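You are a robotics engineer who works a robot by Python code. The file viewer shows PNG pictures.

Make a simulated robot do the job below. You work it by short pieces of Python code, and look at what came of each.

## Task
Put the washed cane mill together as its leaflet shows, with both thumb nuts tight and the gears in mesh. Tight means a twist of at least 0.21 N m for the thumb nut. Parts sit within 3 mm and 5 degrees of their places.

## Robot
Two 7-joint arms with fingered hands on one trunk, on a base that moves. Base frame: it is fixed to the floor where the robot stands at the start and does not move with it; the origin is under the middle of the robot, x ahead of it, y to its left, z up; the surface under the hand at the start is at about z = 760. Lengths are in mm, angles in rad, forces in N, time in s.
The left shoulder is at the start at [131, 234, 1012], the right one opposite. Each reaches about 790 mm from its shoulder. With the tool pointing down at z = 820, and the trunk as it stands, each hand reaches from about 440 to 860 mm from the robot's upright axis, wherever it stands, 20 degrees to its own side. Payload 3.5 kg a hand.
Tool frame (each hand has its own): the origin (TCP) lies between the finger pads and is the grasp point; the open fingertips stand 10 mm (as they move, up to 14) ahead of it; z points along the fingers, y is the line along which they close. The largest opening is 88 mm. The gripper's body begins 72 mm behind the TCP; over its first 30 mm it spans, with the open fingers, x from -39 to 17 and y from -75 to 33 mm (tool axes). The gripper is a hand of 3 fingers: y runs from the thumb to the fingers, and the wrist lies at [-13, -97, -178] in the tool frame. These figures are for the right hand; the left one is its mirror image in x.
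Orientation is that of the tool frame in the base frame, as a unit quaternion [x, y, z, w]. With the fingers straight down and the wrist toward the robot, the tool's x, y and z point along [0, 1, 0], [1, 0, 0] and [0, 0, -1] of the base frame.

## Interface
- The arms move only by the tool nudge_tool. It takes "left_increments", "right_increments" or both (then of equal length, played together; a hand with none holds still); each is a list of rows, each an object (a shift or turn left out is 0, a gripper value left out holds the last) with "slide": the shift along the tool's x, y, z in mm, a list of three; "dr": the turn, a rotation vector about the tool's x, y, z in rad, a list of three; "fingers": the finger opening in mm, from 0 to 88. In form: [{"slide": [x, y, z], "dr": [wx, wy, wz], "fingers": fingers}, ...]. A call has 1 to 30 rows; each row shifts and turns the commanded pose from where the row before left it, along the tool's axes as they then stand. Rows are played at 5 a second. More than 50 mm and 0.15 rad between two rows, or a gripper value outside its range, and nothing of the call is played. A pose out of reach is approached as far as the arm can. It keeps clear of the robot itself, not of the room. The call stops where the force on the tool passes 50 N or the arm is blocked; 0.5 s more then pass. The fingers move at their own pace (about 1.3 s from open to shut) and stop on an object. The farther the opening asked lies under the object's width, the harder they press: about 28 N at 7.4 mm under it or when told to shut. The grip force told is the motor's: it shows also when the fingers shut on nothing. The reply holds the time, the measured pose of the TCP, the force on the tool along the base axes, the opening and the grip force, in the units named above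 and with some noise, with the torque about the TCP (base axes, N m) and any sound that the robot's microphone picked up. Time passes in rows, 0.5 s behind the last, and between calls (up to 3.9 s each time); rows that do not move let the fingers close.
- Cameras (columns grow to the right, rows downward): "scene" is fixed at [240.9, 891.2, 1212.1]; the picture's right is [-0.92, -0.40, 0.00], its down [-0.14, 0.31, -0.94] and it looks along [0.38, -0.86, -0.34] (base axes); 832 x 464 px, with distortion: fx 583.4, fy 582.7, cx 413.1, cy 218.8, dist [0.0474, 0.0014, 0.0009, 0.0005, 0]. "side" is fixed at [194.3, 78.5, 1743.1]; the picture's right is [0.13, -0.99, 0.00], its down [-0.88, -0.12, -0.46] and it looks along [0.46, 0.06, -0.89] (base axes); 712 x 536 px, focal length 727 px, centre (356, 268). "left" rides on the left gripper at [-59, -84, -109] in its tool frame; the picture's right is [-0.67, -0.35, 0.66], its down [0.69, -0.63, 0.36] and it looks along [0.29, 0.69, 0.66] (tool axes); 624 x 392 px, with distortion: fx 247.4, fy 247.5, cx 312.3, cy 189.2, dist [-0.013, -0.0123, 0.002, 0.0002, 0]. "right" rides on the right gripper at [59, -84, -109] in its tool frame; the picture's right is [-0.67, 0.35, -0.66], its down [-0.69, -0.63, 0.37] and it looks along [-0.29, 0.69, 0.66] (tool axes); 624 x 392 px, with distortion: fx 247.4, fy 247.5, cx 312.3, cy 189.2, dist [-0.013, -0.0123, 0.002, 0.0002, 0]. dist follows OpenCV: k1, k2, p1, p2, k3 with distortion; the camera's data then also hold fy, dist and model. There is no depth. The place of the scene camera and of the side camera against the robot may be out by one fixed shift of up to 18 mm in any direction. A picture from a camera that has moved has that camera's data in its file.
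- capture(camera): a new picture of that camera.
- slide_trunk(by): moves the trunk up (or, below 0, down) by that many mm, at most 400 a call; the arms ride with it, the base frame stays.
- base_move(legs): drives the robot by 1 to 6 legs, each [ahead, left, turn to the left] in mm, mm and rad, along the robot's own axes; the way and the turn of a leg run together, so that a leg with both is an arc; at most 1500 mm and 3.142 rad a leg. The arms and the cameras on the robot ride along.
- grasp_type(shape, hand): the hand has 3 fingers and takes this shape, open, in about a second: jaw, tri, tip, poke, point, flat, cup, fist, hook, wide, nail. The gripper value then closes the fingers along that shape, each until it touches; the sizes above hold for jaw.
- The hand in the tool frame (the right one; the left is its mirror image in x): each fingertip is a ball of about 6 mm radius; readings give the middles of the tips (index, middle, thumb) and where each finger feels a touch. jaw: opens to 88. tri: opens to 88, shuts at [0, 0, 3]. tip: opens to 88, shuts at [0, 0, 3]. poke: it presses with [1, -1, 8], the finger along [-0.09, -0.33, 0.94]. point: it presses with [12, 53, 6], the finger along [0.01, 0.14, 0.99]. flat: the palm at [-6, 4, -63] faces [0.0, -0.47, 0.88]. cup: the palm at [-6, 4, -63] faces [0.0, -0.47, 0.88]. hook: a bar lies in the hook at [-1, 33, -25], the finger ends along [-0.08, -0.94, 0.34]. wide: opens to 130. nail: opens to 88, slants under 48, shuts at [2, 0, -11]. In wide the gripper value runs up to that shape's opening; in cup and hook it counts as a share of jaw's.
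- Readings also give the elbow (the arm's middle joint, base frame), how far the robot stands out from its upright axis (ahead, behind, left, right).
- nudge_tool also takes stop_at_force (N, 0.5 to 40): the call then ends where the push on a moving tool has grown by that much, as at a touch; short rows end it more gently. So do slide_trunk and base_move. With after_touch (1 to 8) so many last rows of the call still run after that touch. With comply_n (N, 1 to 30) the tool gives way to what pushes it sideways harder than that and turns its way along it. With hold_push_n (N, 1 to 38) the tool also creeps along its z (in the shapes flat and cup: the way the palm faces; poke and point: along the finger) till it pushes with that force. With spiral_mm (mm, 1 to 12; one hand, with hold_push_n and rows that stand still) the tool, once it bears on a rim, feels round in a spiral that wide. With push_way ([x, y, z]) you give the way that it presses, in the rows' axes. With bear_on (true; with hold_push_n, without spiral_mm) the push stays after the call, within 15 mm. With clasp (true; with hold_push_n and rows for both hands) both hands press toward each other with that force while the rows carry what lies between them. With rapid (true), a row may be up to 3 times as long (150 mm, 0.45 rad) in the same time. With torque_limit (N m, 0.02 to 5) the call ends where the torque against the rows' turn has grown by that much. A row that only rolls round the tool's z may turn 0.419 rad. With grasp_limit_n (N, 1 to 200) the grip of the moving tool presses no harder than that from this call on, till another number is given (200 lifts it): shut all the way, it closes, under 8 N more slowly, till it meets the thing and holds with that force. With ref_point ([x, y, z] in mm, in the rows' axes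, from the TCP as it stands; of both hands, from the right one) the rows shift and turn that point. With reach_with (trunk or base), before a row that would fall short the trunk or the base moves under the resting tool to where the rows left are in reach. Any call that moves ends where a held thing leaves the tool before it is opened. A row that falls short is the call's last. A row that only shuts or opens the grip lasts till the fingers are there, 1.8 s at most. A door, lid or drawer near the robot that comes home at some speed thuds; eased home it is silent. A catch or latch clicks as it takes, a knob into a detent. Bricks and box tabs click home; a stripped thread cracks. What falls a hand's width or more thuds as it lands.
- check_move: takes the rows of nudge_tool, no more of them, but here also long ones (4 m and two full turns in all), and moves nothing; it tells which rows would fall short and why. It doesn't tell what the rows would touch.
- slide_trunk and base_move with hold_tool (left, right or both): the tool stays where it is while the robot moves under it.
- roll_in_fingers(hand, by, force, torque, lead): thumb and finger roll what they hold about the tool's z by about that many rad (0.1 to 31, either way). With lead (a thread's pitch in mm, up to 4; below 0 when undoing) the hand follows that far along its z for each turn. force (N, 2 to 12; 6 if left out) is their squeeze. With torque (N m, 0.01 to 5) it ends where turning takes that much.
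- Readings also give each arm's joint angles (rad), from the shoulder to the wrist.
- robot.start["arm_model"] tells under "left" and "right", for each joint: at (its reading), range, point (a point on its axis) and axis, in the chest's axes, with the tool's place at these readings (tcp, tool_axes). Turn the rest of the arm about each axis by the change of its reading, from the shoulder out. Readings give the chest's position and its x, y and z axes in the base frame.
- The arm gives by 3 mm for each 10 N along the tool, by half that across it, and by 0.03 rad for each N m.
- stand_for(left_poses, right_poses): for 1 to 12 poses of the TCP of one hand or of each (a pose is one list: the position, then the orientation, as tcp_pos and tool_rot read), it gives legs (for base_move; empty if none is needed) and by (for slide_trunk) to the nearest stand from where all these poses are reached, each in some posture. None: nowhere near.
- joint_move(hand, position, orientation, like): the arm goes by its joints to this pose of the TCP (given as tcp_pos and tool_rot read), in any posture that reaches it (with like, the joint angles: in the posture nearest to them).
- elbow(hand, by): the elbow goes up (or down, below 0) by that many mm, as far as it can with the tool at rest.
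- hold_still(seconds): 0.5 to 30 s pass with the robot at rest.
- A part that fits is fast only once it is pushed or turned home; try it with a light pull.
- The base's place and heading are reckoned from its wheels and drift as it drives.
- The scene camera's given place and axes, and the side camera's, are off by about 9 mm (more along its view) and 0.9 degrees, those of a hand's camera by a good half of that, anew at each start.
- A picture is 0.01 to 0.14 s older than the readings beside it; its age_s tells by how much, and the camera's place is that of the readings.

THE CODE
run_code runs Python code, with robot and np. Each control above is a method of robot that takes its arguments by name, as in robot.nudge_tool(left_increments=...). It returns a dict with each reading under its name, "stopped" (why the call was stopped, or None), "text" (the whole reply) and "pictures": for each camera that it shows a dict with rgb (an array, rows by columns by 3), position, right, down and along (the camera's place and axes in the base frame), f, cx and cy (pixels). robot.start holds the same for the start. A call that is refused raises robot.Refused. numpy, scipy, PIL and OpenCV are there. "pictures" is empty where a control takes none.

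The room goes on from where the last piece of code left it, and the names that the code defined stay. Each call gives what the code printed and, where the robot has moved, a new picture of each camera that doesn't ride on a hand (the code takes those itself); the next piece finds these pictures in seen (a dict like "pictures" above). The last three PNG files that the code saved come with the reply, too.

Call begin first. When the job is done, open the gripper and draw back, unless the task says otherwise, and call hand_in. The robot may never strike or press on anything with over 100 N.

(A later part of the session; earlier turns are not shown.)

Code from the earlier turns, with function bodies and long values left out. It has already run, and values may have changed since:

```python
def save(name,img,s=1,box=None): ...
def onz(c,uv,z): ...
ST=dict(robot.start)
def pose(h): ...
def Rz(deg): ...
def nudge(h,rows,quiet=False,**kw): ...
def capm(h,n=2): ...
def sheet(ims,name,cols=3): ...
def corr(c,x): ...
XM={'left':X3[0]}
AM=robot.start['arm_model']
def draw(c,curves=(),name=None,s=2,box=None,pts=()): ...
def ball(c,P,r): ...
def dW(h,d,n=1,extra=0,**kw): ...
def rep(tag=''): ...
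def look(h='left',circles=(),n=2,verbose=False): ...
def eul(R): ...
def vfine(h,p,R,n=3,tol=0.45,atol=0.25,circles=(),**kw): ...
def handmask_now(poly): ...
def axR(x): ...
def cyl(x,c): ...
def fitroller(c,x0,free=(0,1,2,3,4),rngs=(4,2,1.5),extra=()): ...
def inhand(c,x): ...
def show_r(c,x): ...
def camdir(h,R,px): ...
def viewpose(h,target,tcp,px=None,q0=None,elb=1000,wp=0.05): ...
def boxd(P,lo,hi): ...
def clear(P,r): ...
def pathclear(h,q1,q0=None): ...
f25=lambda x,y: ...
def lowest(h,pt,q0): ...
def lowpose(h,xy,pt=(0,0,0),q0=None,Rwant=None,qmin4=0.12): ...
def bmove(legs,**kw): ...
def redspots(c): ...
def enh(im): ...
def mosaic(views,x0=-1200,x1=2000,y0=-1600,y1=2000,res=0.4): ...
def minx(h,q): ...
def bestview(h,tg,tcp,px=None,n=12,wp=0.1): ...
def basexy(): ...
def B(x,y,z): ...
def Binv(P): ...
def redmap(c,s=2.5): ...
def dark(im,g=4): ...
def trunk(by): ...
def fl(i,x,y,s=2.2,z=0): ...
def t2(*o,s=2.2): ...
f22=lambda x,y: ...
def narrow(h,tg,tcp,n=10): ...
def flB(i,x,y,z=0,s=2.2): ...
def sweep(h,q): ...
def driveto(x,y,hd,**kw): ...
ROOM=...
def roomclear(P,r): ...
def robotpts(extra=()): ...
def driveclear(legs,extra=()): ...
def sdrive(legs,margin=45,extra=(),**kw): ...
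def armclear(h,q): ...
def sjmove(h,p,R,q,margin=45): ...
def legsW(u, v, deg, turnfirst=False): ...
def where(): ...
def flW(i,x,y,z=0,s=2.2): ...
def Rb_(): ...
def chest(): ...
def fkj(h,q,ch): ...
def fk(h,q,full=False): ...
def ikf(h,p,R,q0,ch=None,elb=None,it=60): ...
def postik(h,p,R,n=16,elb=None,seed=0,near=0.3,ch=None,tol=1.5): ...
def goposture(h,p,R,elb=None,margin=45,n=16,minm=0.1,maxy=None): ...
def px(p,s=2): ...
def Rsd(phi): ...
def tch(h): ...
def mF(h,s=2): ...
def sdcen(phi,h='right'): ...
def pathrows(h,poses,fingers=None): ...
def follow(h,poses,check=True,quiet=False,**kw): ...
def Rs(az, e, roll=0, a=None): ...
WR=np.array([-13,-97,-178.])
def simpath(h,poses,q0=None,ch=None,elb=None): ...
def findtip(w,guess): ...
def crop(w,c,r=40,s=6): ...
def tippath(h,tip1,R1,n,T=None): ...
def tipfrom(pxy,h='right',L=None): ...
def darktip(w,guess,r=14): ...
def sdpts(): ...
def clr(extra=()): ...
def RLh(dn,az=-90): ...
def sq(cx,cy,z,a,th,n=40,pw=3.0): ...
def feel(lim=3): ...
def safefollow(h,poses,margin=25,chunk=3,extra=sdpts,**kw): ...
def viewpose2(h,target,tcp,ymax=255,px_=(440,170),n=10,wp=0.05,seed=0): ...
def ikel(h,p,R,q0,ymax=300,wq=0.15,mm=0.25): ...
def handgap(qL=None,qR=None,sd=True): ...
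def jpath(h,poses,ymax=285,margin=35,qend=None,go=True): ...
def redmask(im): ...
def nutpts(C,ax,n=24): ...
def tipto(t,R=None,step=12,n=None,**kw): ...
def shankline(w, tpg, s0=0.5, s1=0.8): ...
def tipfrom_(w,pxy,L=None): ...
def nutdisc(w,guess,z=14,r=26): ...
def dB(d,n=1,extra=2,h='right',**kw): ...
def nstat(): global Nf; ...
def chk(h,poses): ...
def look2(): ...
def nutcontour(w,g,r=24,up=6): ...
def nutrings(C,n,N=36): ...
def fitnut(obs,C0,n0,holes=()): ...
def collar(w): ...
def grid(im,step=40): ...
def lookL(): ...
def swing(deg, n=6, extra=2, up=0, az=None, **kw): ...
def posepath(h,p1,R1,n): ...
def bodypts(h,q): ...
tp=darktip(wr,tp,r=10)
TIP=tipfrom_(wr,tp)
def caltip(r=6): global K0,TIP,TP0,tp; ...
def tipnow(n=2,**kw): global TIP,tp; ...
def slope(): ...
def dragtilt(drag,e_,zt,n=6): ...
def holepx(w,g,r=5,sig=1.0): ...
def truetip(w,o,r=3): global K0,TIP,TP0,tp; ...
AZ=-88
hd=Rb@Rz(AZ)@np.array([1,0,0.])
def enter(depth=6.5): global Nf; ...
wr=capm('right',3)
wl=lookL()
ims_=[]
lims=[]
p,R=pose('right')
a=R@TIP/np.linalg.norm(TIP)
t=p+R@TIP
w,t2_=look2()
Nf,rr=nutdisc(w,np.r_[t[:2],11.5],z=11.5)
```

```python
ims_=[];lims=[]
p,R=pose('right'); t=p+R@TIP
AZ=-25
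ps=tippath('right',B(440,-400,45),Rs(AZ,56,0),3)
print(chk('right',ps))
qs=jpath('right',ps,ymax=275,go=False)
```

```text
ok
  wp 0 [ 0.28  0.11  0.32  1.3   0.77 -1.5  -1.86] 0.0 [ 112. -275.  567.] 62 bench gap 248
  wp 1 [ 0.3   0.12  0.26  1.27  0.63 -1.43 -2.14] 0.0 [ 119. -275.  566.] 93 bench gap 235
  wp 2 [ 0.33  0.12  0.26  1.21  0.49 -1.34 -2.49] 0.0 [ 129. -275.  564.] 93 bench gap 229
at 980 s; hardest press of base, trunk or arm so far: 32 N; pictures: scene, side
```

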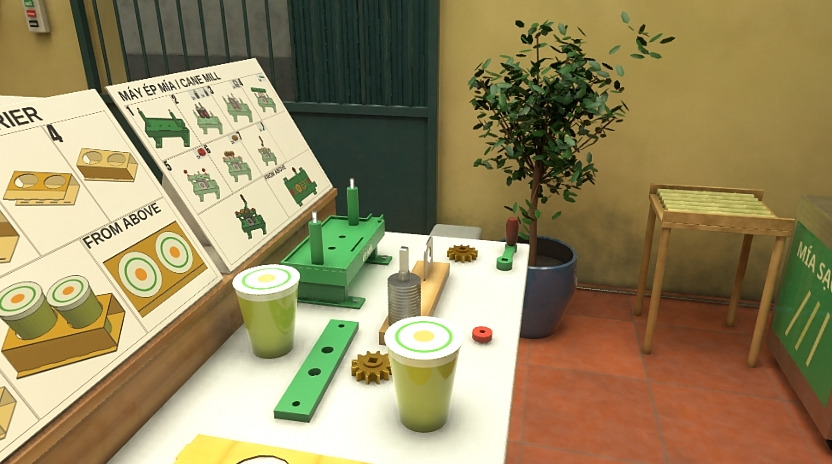

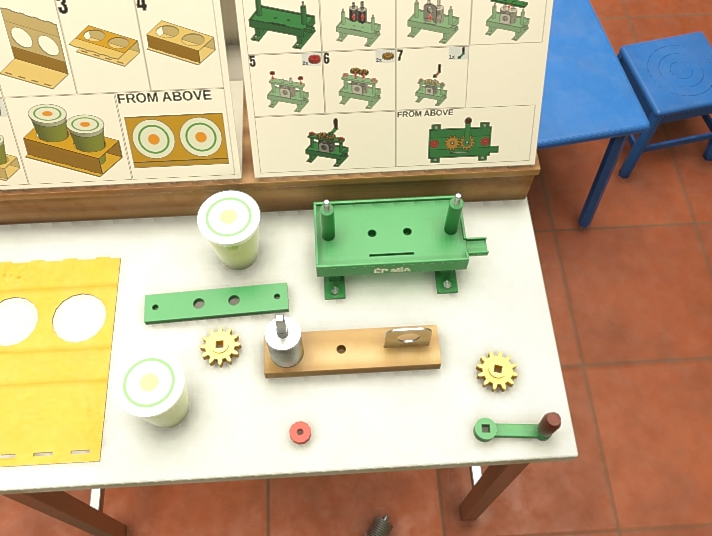

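```python
print(AM['right']['range'])
AZ=-30
ps=tippath('right',B(440,-405,45),Rs(AZ,56,0),3)
qs=jpath('right',ps,ymax=275)
if qs:
    r=sdrive([[-170,0,0]],margin=40,extra=sdpts())
    Rb=basexy()[1]; hd=Rb@Rz(AZ)@np.array([1,0,0.])
    print(where()); w,t=look2(); print(Binv(Nf)); save('a.png',w['rgb'],2); save('b.png',capm('left',2)['rgb'],2)
```

```text
[[-1.15192, 2.96706], [-0.40143, 2.56563], [-2.56563, 2.56563], [0.03491, 2.51327], [-2.86234, 2.86234], [-2.86234, 2.86234], [-3.00197, 3.00197]]
  wp 0 [ 0.29  0.11  0.33  1.29  0.78 -1.49 -1.84] 0.0 [ 114. -275.  566.] 62 bench gap 247
  wp 1 [ 0.31  0.12  0.27  1.26  0.64 -1.44 -2.09] 0.0 [ 123. -275.  565.] 93 bench gap 232
  wp 2 [ 0.35  0.12  0.26  1.2   0.5  -1.34 -2.39] 0.0 [ 135. -275.  564.] 93 bench gap 223
right t 982.2 B [ 355. -355.  190.] elbow [ 129. -285.  566.] q [0.325, 0.162, 0.197, 1.225, 0.545, -1.342, -2.351] w 25.1 gf 12.4
clearance (33, 'benchlegFR', 0, array([ 337., -407.,  334.]))
NOT DRIVEN
base uv [1663.  490.] hd -89.6
None
   tip [ 438.2 -405.8   43.2] e 56.5 TIP [-10.6  -5.5 175.6] F [0.39, -0.1, 0.0] fing [17.9, 18.8, -18.9] 12.4
[ 294.07 -423.     11.5 ]
at 982 s; hardest press of base, trunk or arm so far: 32 N; pictures: scene, side, a.png, b.png
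```

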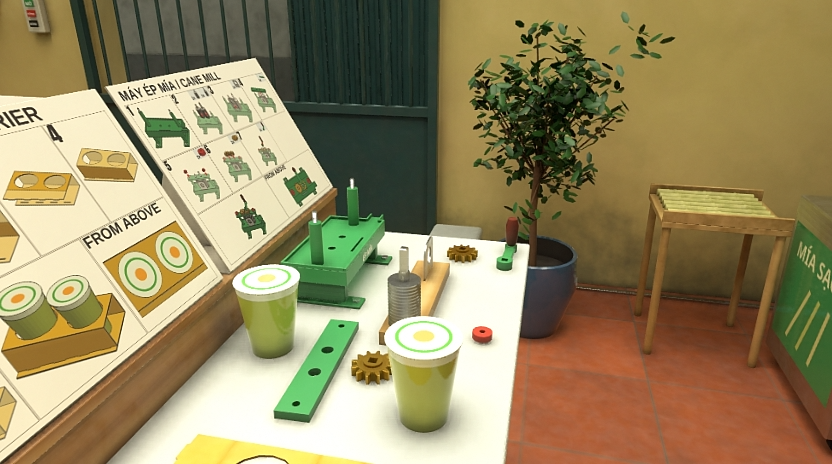

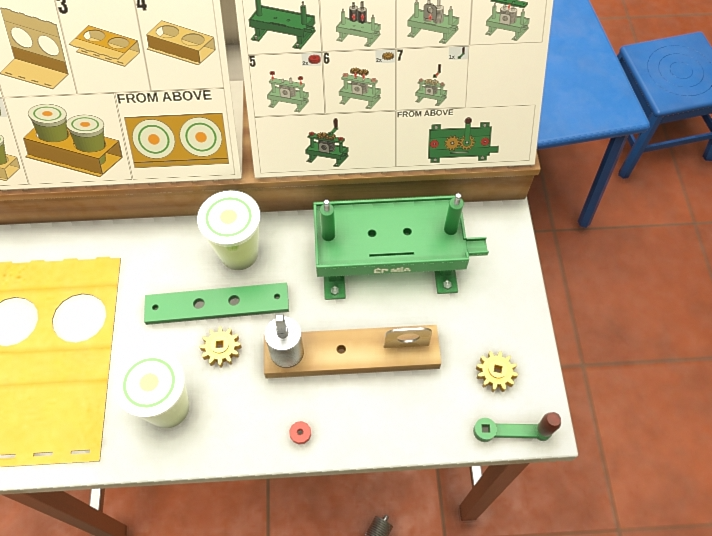

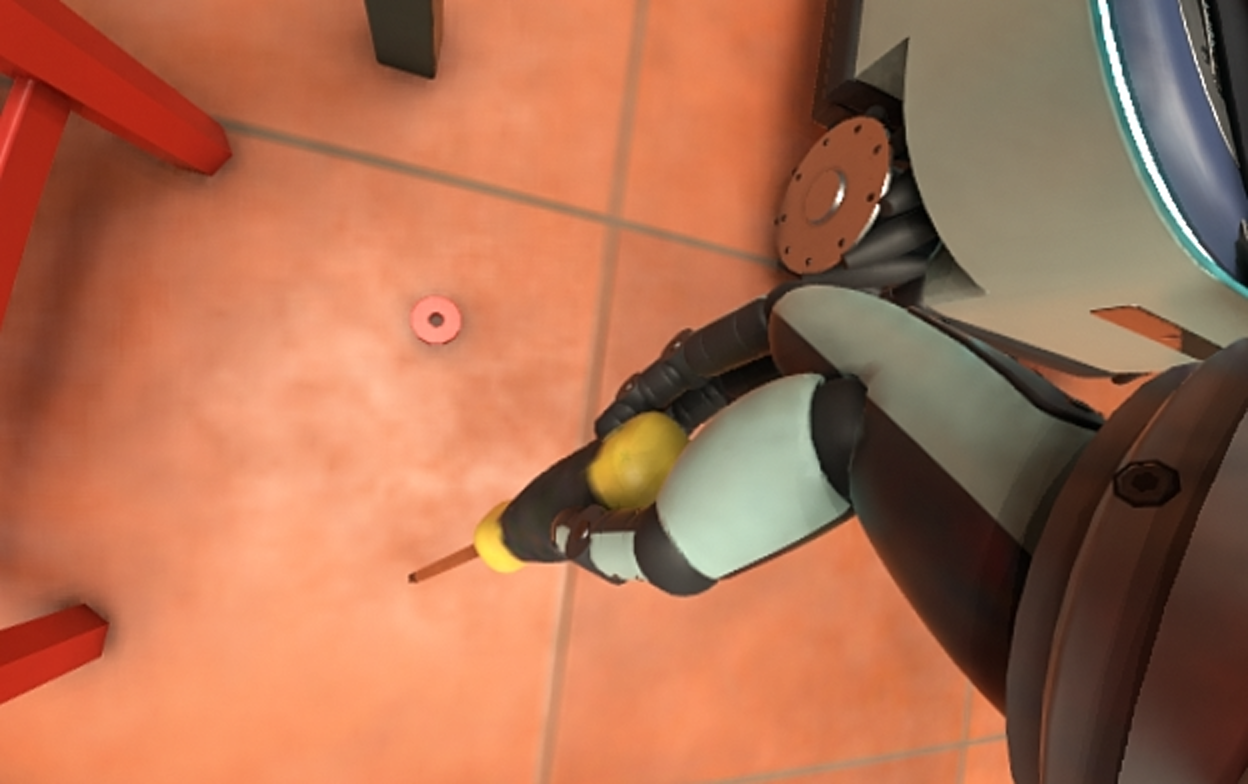

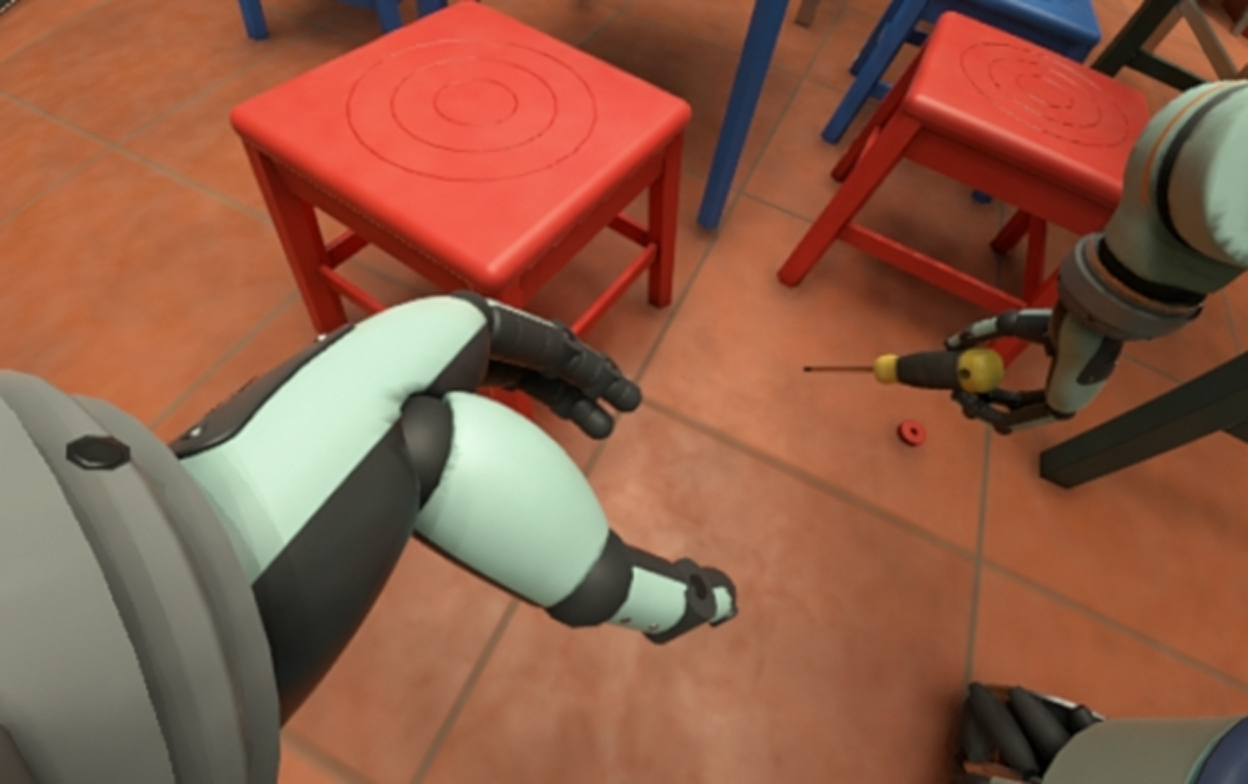

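```python
ims_=[];lims=[]
AZ=-45
ps=tippath('right',B(450,-400,45),Rs(AZ,57,0),1)
qs=jpath('right',ps,ymax=275)
if qs:
    r=sdrive([[-170,0,0]],margin=40,extra=sdpts())
    Rb=basexy()[1]; hd=Rb@Rz(AZ)@np.array([1,0,0.])
    print(where()); w,t=look2(); print(Binv(Nf)); save('a.png',w['rgb'],2); wl=capm('left',2); save('b.png',wl['rgb'],2)
```

```text
wp 0 [ 0.44  0.12  0.23  1.14  0.53 -1.37 -2.1 ] 0.0 [ 162. -270.  562.] 85 bench gap 188
right t 983.1 B [ 383. -332.  193.] elbow [ 156. -276.  564.] q [0.417, 0.145, 0.19, 1.169, 0.56, -1.377, -2.065] w 24.7 gf 13.4
clearance (51, 'scooter', 0, array([163., 236., 886.]))
base [2255.0, 1058.4, -1.383] stop None [632.0, 259.0, 306.0, 403.0]
base uv [1663.  667.] hd -89.6
None
   tip [ 450.6 -401.3   42.8] e 57.6 TIP [-12.5  -3.7 175.6] F [0.39, -0.1, 0.0] fing [17.9, 18.3, -18.4] 13.5
[ 470.6  -424.15   11.5 ]
at 985 s; hardest press of base, trunk or arm so far: 32 N; pictures: scene, side, a.png, b.png
```

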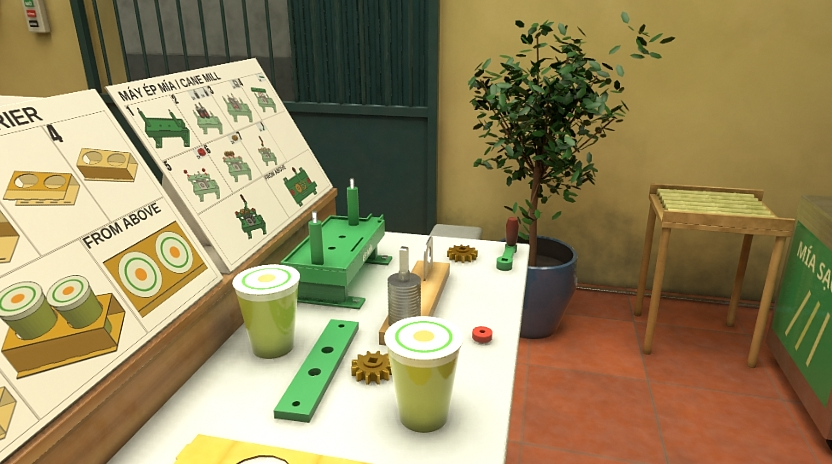

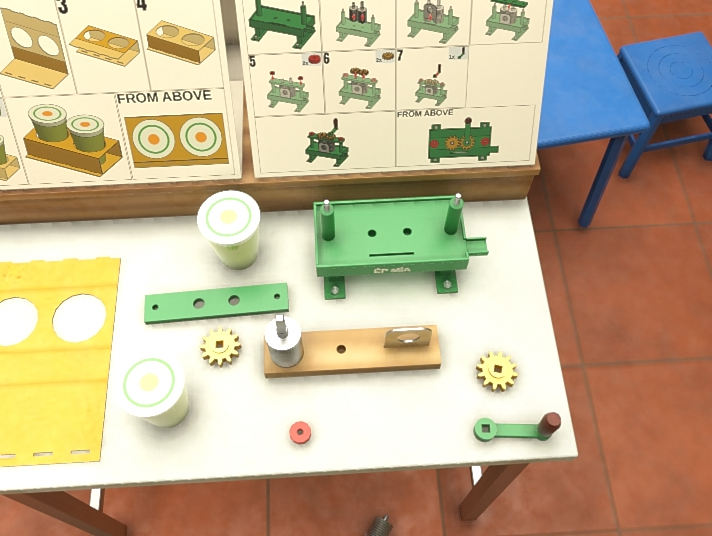

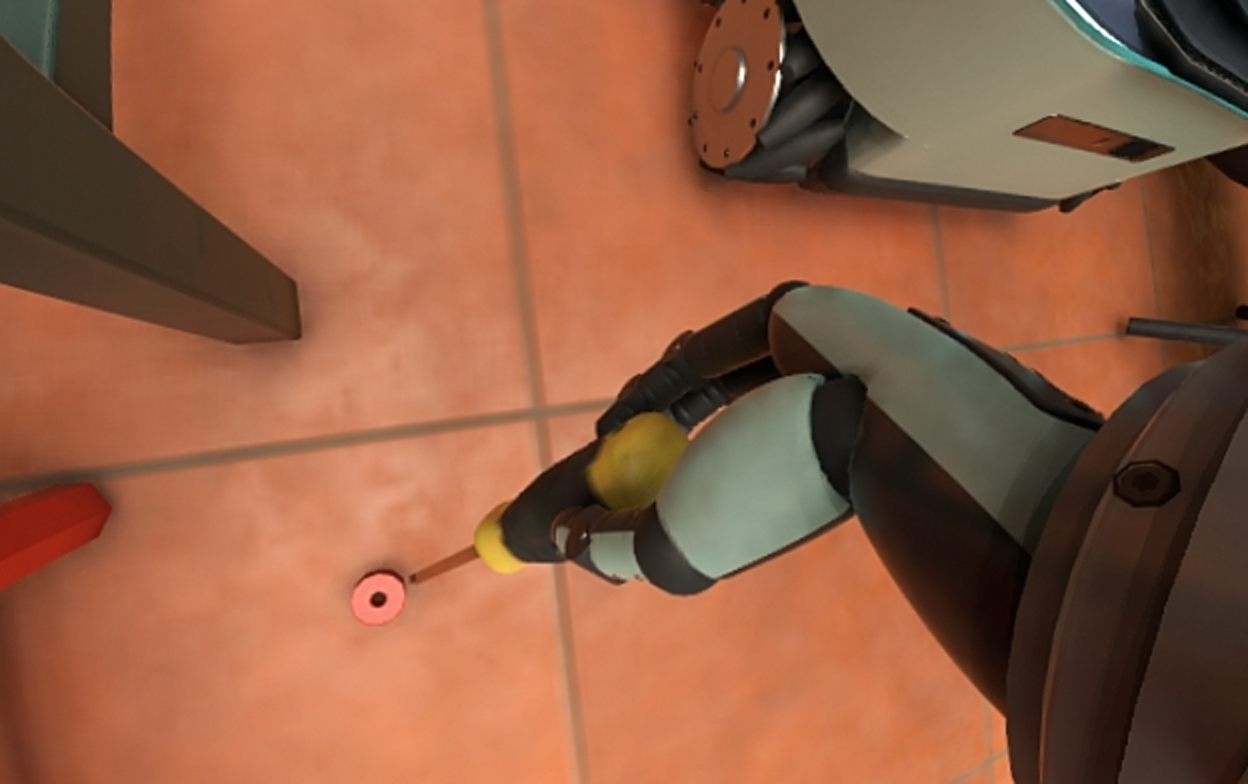

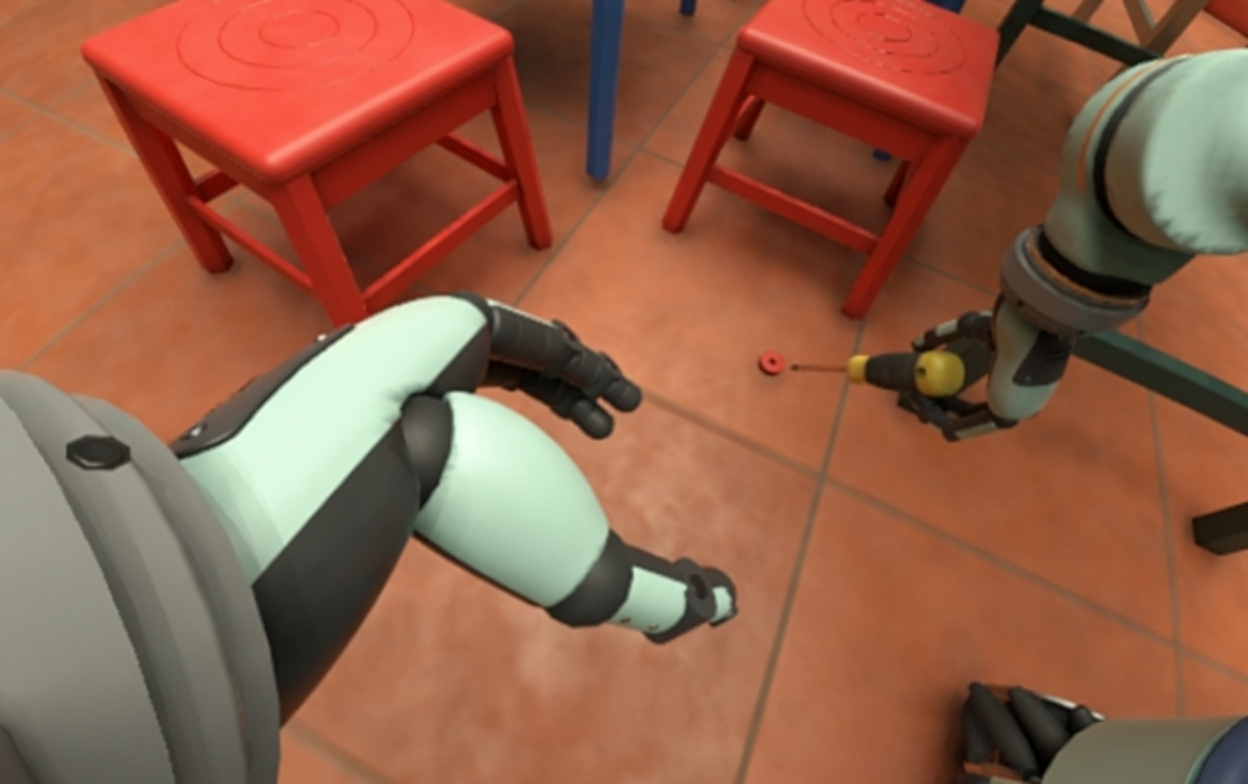

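```python
w=caltip(r=6); print(TIP)
c=corr(w,XM['right'])
print([Binv(P).round(1) for P in onz(c,np.array([[301,337],[297,281],[235,343]])/2-.25,0)])
Nf,rr=nutdisc(w,Nf,z=11.5); print(Binv(Nf),rr)
# plan climb
def climb(x,y,az=-90,zs=((6,31),(30,27),(60,22),(90,17),(120,12),(150,7),(180,2),(210,-4))):
    return [(B(x,y,z)-Rs(az,e,0)@TIP,Rs(az,e,0)) for z,e in zs]
for x in (297,):
    ps=climb(x,-455); q=np.array(ST['right_joint angles'])
    for p,R in ps:
        q,er,el=ikel('right',p,R,q,ymax=290); print(Binv(p).round(0),Binv(p+R@WR).round(0),q,er,el,min((round(roomclear(P,r)[0]),roomclear(P,r)[1]) for P,r in bodypts('right',q)),round(handgap(qR=q)))
    print(chk('right',tippath('right',B(x,-400,20),Rs(-90,45,0),2)+ps))
```

```text
[-11.03  -3.5  175.67]
[array([ 312.1, -457.4,    0. ]), array([ 279. , -457.9,    0. ]), array([ 314.2, -490.4,    0. ])]
[ 468.4  -424.46   11.5 ] 14.7
[ 297. -304.   97.] [ 321. -206.  273.] [ 0.72  0.02  0.29  0.19 -0.76 -0.59 -0.63] 14.5 [ 245. -225.  570.] (120, 'benchitems') 180
[ 297. -298.  110.] [ 321. -188.  279.] [ 0.73 -0.02  0.34  0.19 -0.9  -0.69 -0.49] 10.4 [ 246. -215.  570.] (120, 'benchitems') 167
[ 297. -292.  126.] [ 321. -167.  285.] [ 0.74 -0.06  0.4   0.19 -1.03 -0.81 -0.36] 7.3 [ 247. -204.  572.] (120, 'benchitems') 154
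[ 297. -287.  141.] [ 321. -149.  289.] [ 0.75 -0.09  0.47  0.19 -1.15 -0.93 -0.25] 5.9 [ 248. -194.  573.] (120, 'benchitems') 144
[ 297. -283.  157.] [ 321. -133.  291.] [ 0.76 -0.13  0.55  0.19 -1.26 -1.04 -0.17] 5.7 [ 248. -186.  575.] (120, 'benchitems') 137
[ 297. -280.  171.] [ 321. -119.  293.] [ 0.78 -0.16  0.67  0.19 -1.4  -1.14 -0.09] 6.1 [ 248. -179.  576.] (120, 'benchitems') 132
[ 297. -279.  186.] [ 321. -108.  293.] [ 0.79 -0.19  0.82  0.19 -1.57 -1.23 -0.03] 7.0 [ 248. -174.  577.] (120, 'benchitems') 129
[ 297. -279.  198.] [321. -98. 286.] [ 0.8  -0.21  0.96  0.19 -1.72 -1.33  0.04] 11.2 [ 247. -170.  578.] (120, 'benchitems') 129
would fall short: row 3, 4, 5, 6, 7, 8, 9, 10 (row 3: the arm is stretched; short by 13.0 mm and 0.052 rad; no clear posture reaches the last pose from here; it does with the tool turned by
at 985 s; hardest press of base, trunk or arm so far: 32 N; pictures: scene, side
```

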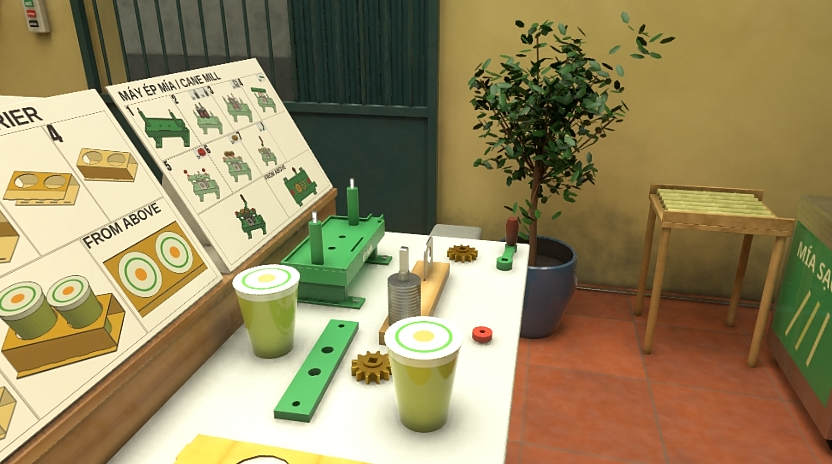

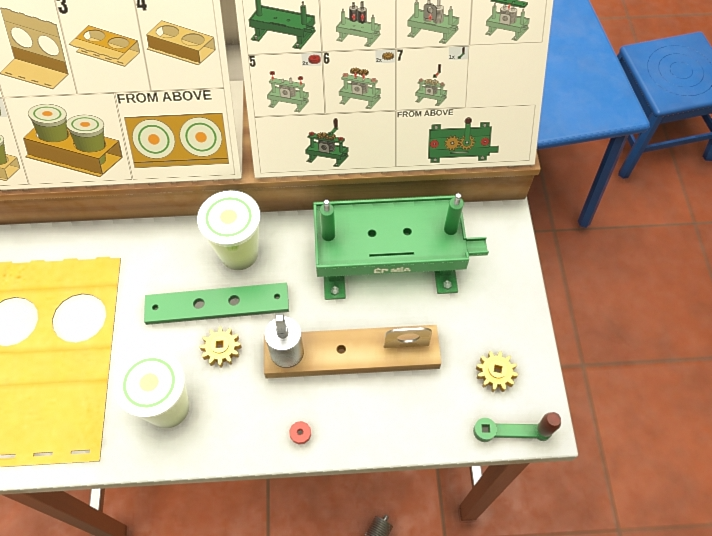

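```python
LEGX,LEGY=295.6,-457.6
def eat(z,az,y=None,q4=0.42):
    y=LEGY+3 if y is None else y; q=np.array([0.65,0.,0.3,0.4,-0.7,-0.6,-0.6])
    for e in np.arange(-20,60,1.0):
        R=Rs(az,e,0); p=B(LEGX,y,z)-R@TIP; q_,er,el=ikel('right',p,R,q,ymax=290)
        if er<0.3 and q_[3]>=q4: return e,Binv(p+R@WR).round(0),q_
for az in (-84,-78,-72):
    tab=[(z,)+eat(z,az) for z in (6,40,80,120,160,200,240,280)]
    print(az); 
    for t_ in tab: print('   ',*t_)
    ps=climb(LEGX,LEGY+3,az,[(t_[0],t_[1]) for t_ in tab])
    print(chk('right',tippath('right',B(LEGX,-400,20),Rs(az,45,0),2)+ps))
```

```text
-84
    6 36.0 [ 296. -228.  294.] [ 0.54  0.    0.25  0.49 -0.47 -0.64 -1.  ]
    40 28.0 [ 292. -191.  293.] [ 0.56 -0.06  0.24  0.47 -0.77 -0.75 -0.68]
    80 21.0 [ 289. -162.  300.] [ 0.52 -0.11  0.19  0.54 -0.85 -0.92 -0.52]
    120 14.0 [ 287. -138.  302.] [ 0.53 -0.15  0.19  0.53 -0.95 -1.07 -0.36]
    160 7.0 [ 284. -118.  303.] [ 0.56 -0.15  0.08  0.47 -0.91 -1.25 -0.18]
    200 1.0 [ 283. -105.  307.] [ 0.54 -0.15 -0.03  0.5  -0.82 -1.42 -0.09]
    240 -5.0 [282. -96. 310.] [ 0.54 -0.15 -0.1   0.51 -0.76 -1.58 -0.01]
    280 -11.0 [282. -90. 312.] [ 0.53 -0.15 -0.13  0.53 -0.72 -1.72  0.06]
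ok
-78
    6 35.0 [ 271. -225.  290.] [ 0.49 -0.01  0.21  0.51 -0.57 -0.6  -1.01]
    40 27.0 [ 264. -188.  289.] [ 0.5  -0.06  0.17  0.48 -0.86 -0.72 -0.65]
    80 19.0 [ 257. -157.  289.] [ 0.52 -0.1   0.11  0.42 -0.99 -0.89 -0.38]
    120 13.0 [ 253. -137.  297.] [ 0.46 -0.14  0.1   0.54 -1.03 -1.04 -0.33]
    160 6.0 [ 249. -118.  297.] [ 0.49 -0.15  0.03  0.47 -1.02 -1.21 -0.16]
    200 0.0 [ 246. -106.  300.] [ 0.47 -0.15 -0.07  0.5  -0.94 -1.38 -0.07]
    240 -6.0 [244. -98. 303.] [ 0.46 -0.15 -0.14  0.52 -0.88 -1.54  0.  ]
    280 -12.0 [243. -93. 305.] [ 0.45 -0.15 -0.17  0.54 -0.85 -1.68  0.07]
would fall short: row 5, 6, 7, 8, 9, 10 (row 5: the arm would meet the robot's body; short by 20.0 mm and 0.14 rad; no clear posture reaches the last pose from here; it does with the tool t
-72
    6 34.0 [ 246. -224.  286.] [ 0.45  0.    0.14  0.5  -0.68 -0.55 -0.97]
    40 26.0 [ 235. -189.  284.] [ 0.46 -0.04  0.08  0.46 -0.96 -0.68 -0.58]
    80 19.0 [ 226. -163.  289.] [ 0.41 -0.09  0.05  0.53 -1.05 -0.85 -0.43]
    120 12.0 [ 219. -141.  291.] [ 0.41 -0.12  0.01  0.51 -1.12 -1.01 -0.27]
    160 5.0 [ 213. -123.  291.] [ 0.44 -0.15 -0.01  0.44 -1.16 -1.18 -0.1 ]
    200 -1.0 [ 210. -112.  294.] [ 0.42 -0.15 -0.08  0.47 -1.09 -1.33 -0.03]
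    240 -7.0 [ 207. -104.  297.] [ 0.4  -0.15 -0.14  0.5  -1.04 -1.49  0.04]
    280 -13.0 [ 206. -100.  299.] [ 0.39 -0.15 -0.17  0.52 -1.   -1.63  0.1 ]
would fall short: row 4, 5, 6, 7, 8, 9, 10 (row 4: the arm would meet the robot's body; short by 18.0 mm and 0.14 rad; no clear posture reaches the last pose from here; it does with the too
at 985 s; hardest press of base, trunk or arm so far: 32 N; pictures: scene, side
```

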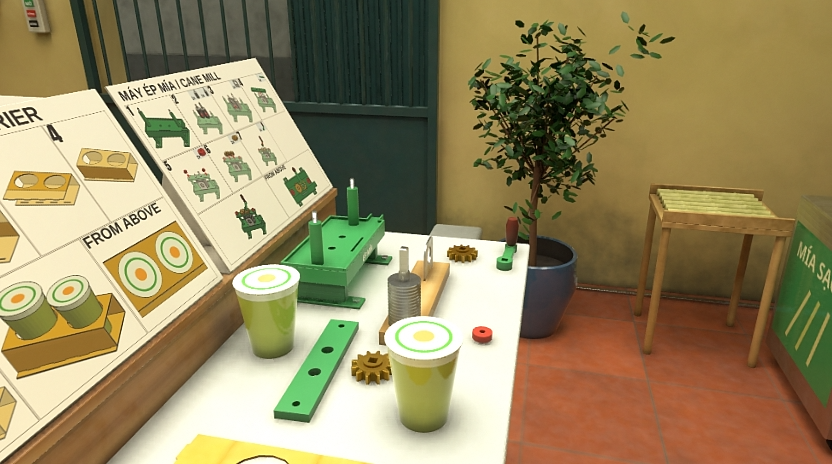

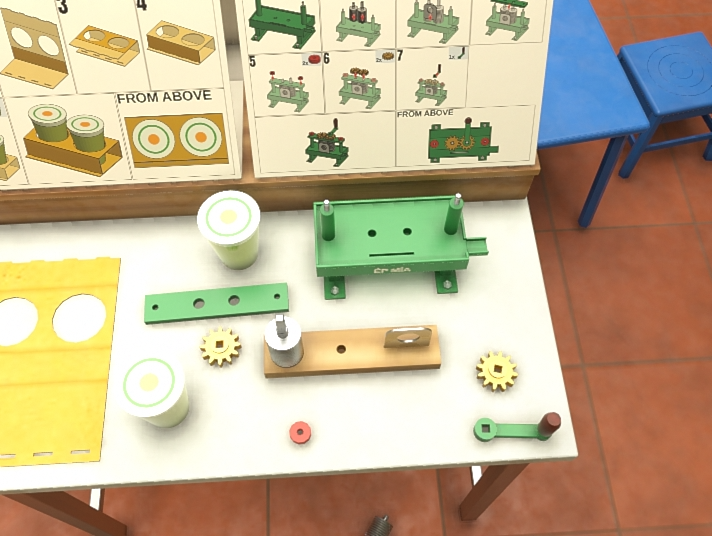

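```python
AZC=-84
def ez(z): return float(np.interp(z,[6,40,80,120,160,200,240,280,320],[36,28.5,21,14,7.5,1,-5,-11,-17]))
ims_=[];lims=[]
ps=tippath('right',B(400,-400,70),Rs(-65,45,0),1)+[(B(LEGX,-430,80)-Rs(AZC,21,0)@TIP,Rs(AZC,21,0))]
qs=jpath('right',ps,ymax=275)
def probe(z):
    w=caltip(r=8); tipto(B(LEGX,LEGY+7,z),Rs(AZC,ez(z),0),step=12); nudge('right',[{},{}],quiet=True); w=caltip(r=8)
    for k in range(14):
        dB([0,-1,0],n=1,extra=2); p,R=pose('right'); F=Rb.T@np.array(ST['right_mean force']); print('  ',Binv(p+R@TIP).round(1),F.round(2))
        if F[1]>1.0: break
    w=capm('right',2); ims_.append(crop(w,tp,50,4)); dB([0,6,0],n=1,extra=2); return w
if qs:
    w=caltip(r=10); print(TIP); ims_.append(crop(w,tp,50,4)); save('a.png',w['rgb'],2);  sheet(ims_,'c.png',2)
```

```text
wp 0 [ 0.3   0.04  0.01  1.26  0.19 -1.2  -1.49] 0.0 [ 120. -245.  564.] 62 benchlegFR gap 159
  wp 1 [ 0.56 -0.07 -0.1   0.46 -0.62 -1.02 -0.36] 0.0 [ 193. -195.  564.] 114 bench gap 164
Traceback (most recent call last):
  File "code176", line 5, in <module>
    qs=jpath('right',ps,ymax=275)
  File "code122", line 14, in jpath
    r=upd(robot.joint_move(hand=h,position=[float(x) for x in p],orientation=[float(x) for x in Rot.from_matrix(R).as_quat()],like=[float(x) for x in q]))
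          ~~~~~~~~~~~~~~~~^^^^^^^^^^^^^^^^^^^^^^^^^^^^^^^^^^^^^^^^^^^^^^^^^^^^^^^^^^^^^^^^^^^^^^^^^^^^^^^^^^^^^^^^^^^^^^^^^^^^^^^^^^^^^^^^^^^^^^^^^^^^^^^
Refused: it found no way there; nothing moved
at 986 s; hardest press of base, trunk or arm so far: 32 N; pictures: scene, side
```

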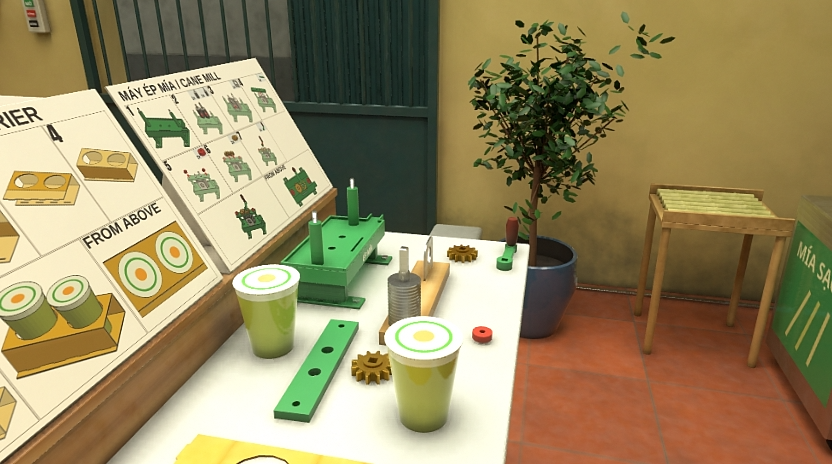

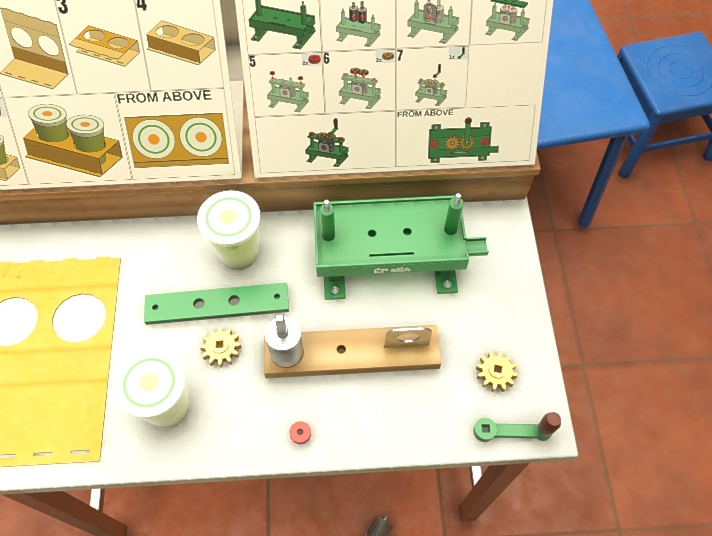

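```python
p,R=pose('right'); print(Binv(p+R@TIP),slope())
r=tipto(B(LEGX,-430,80),Rs(AZC,23,0),step=20)
nudge('right',[{},{}],quiet=True)
w=caltip(r=10); print(TIP); ims_=[crop(w,tp,50,4)]; save('a.png',w['rgb'],2);  sheet(ims_,'c.png',2); print(ST['right_joint angles'])
```

```text
[ 400.01 -399.31   69.54] 45.16908290247527
tip [ 294.9 -430.1   79.8] elbow [ 165. -216.  561.] (119, 'benchitems') F [-0.3, -1.0, -0.6] w/gf 24.6 12.3 
[ -7.74  -1.59 175.86]
[0.457, -0.009, -0.257, 0.703, -0.377, -1.115, -0.438]
at 989 s; hardest press of base, trunk or arm so far: 32 N; pictures: scene, side, a.png, c.png
```

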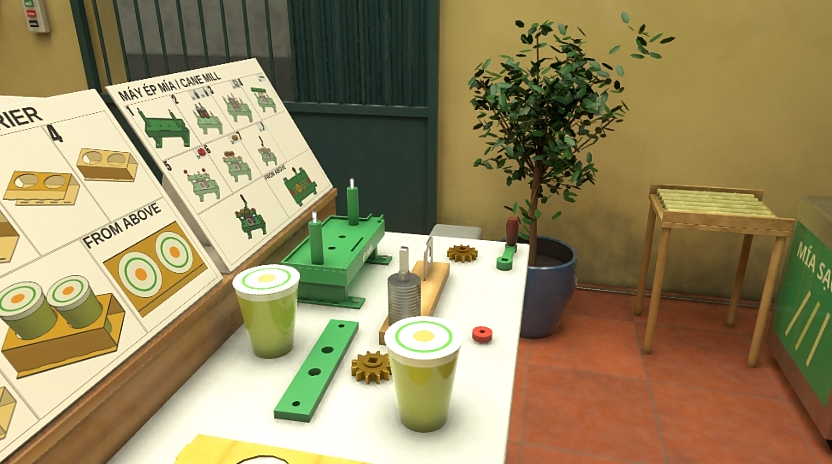

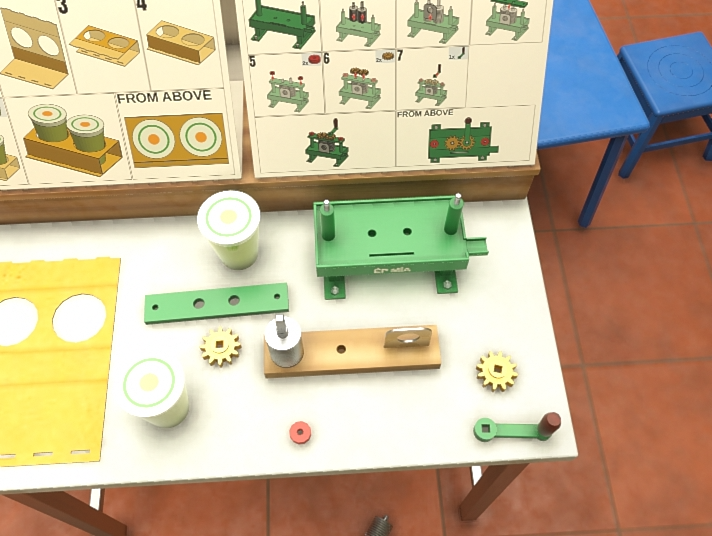

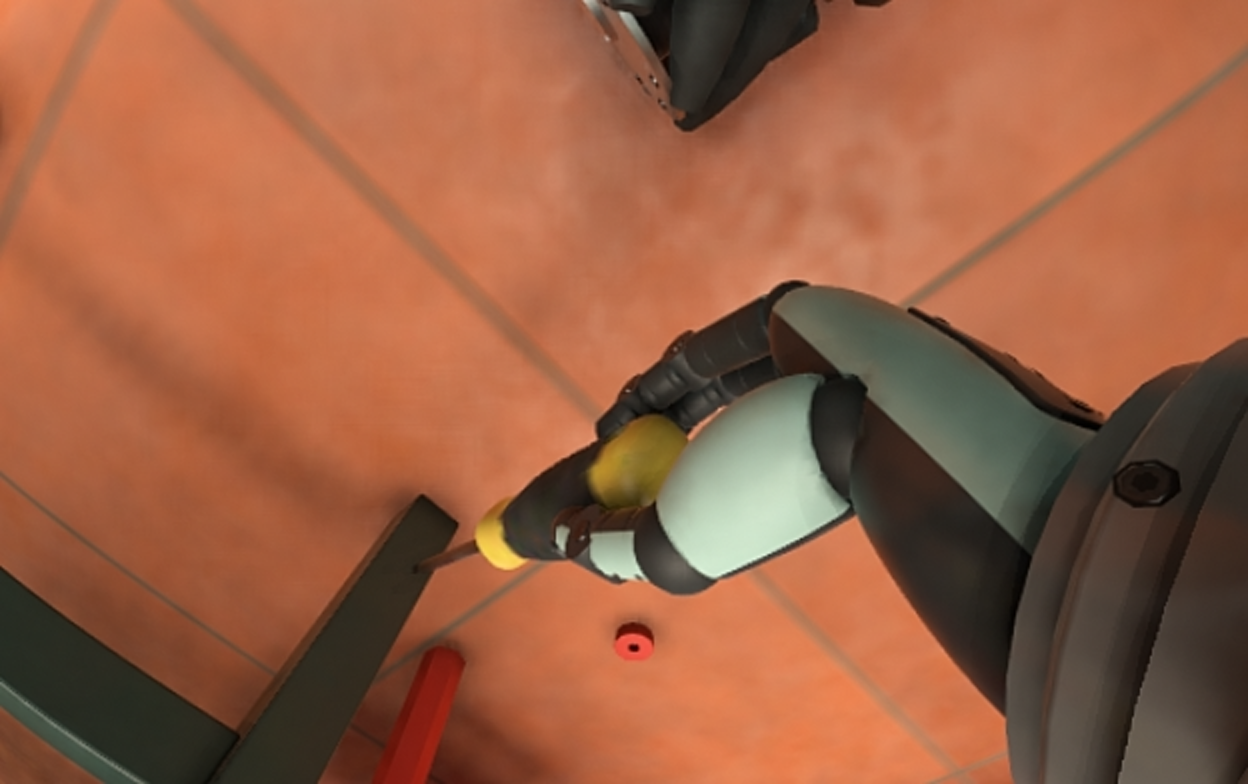

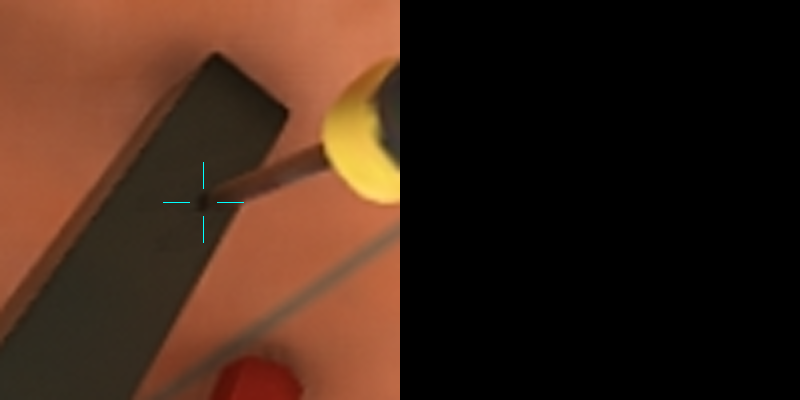

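```python
def probe(z):
    tipnow(); r=tipto(B(LEGX,LEGY+7,z),Rs(AZC,ez(z)+1,0),step=12,stop_at_force=3); nudge('right',[{},{}],quiet=True); w,t=tipnow(); print('TIP',TIP.round(1))
    for k in range(13):
        dB([0,-1,0],n=1,extra=2); p,R=pose('right'); F=Rb.T@np.array(ST['right_mean force']); print('  ',Binv(p+R@TIP).round(1),F.round(2))
        if F[1]>1.2: break
    w=capm('right',2); ims_.append(crop(w,tp,50,4)); dB([0,7,0],n=1,extra=2); return w
ims_=[]
w=probe(80)
sheet(ims_,'c.png',2)
```

```text
tip [ 295.3 -450.9   81.4] elbow [ 164. -220.  558.] (119, 'benchitems') F [0.2, -0.3, -0.5] w/gf 25.2 12.4 
TIP [ -4.4  -1.3 176. ]
   [ 292.1 -451.4   81.1] [0.24 0.08 0.55]
   [ 291.2 -454.5   80.6] [-0.3  -0.46 -0.15]
   [ 291.1 -454.2   80.1] [0.05 0.26 0.14]
   [ 291.5 -453.9   79.6] [-0.49  0.97  0.64]
   [ 293.  -455.1   80.4] [-0.07  1.83 -0.02]
at 995 s; hardest press of base, trunk or arm so far: 32 N; pictures: scene, side, c.png
```

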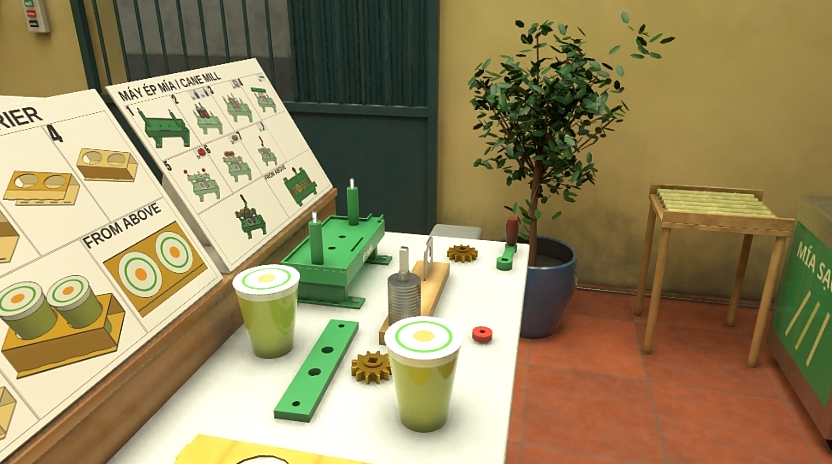

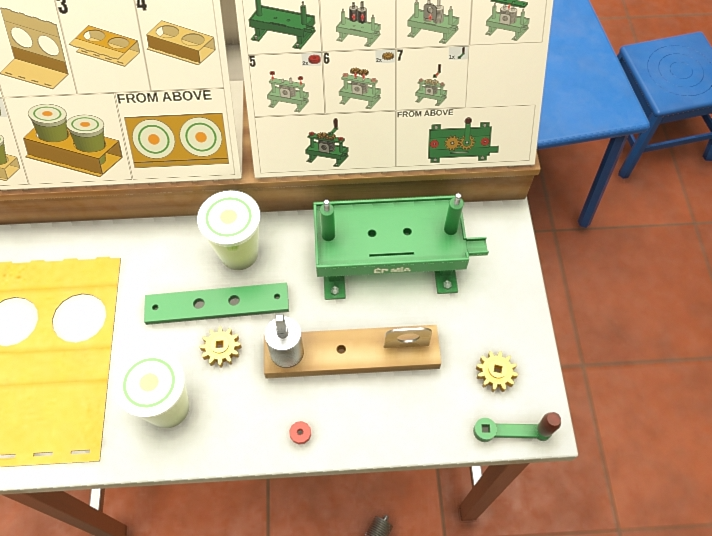

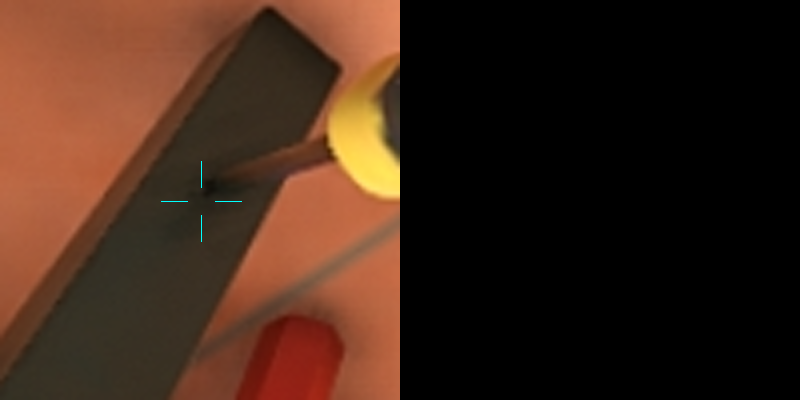

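```python
LEGY=-454.0
ims_=[]
tipnow(); print(TIP); tipto(B(LEGX,LEGY+10,140),Rs(AZC,ez(140)+1,0),step=12,stop_at_force=3)
w=probe(200); print(ST['right_fingertips'],ST['right_finger_force']); save('a.png',w['rgb'],2); save('b.png',capm('left',2)['rgb'],2)
sheet(ims_,'c.png',2)
```

```text
[ -6.19  -0.34 175.92]
tip [ 298.  -444.   138.8] elbow [ 212. -236.  562.] (119, 'benchitems') F [0.3, -0.2, -0.5] w/gf 25.1 12.2 
tip [ 295.3 -447.5  200.4] elbow [ 213. -216.  564.] (119, 'benchitems') F [-0.3, -0.3, -0.3] w/gf 24.8 12.7 
TIP [ -4.5   1.9 176. ]
   [ 294.3 -447.6  200.8] [ 0.26 -0.07  0.06]
   [ 293.5 -448.7  200.2] [0.24 0.03 0.29]
   [ 292.9 -450.5  201.2] [ 0.12 -0.01  0.29]
   [ 293.  -452.2  199.9] [-0.17  0.26 -0.05]
   [ 292.8 -451.2  200.8] [ 0.5   0.1  -0.34]
   [ 293.2 -453.2  199.7] [ 0.1   1.6  -0.29]
[[5.5, 16.8, 3.2], [-9.5, 19.1, 3.2], [0.3, -18.7, 1.7]] 12.1
at 1006 s; hardest press of base, trunk or arm so far: 32 N; pictures: scene, side, a.png, b.png, c.png
```

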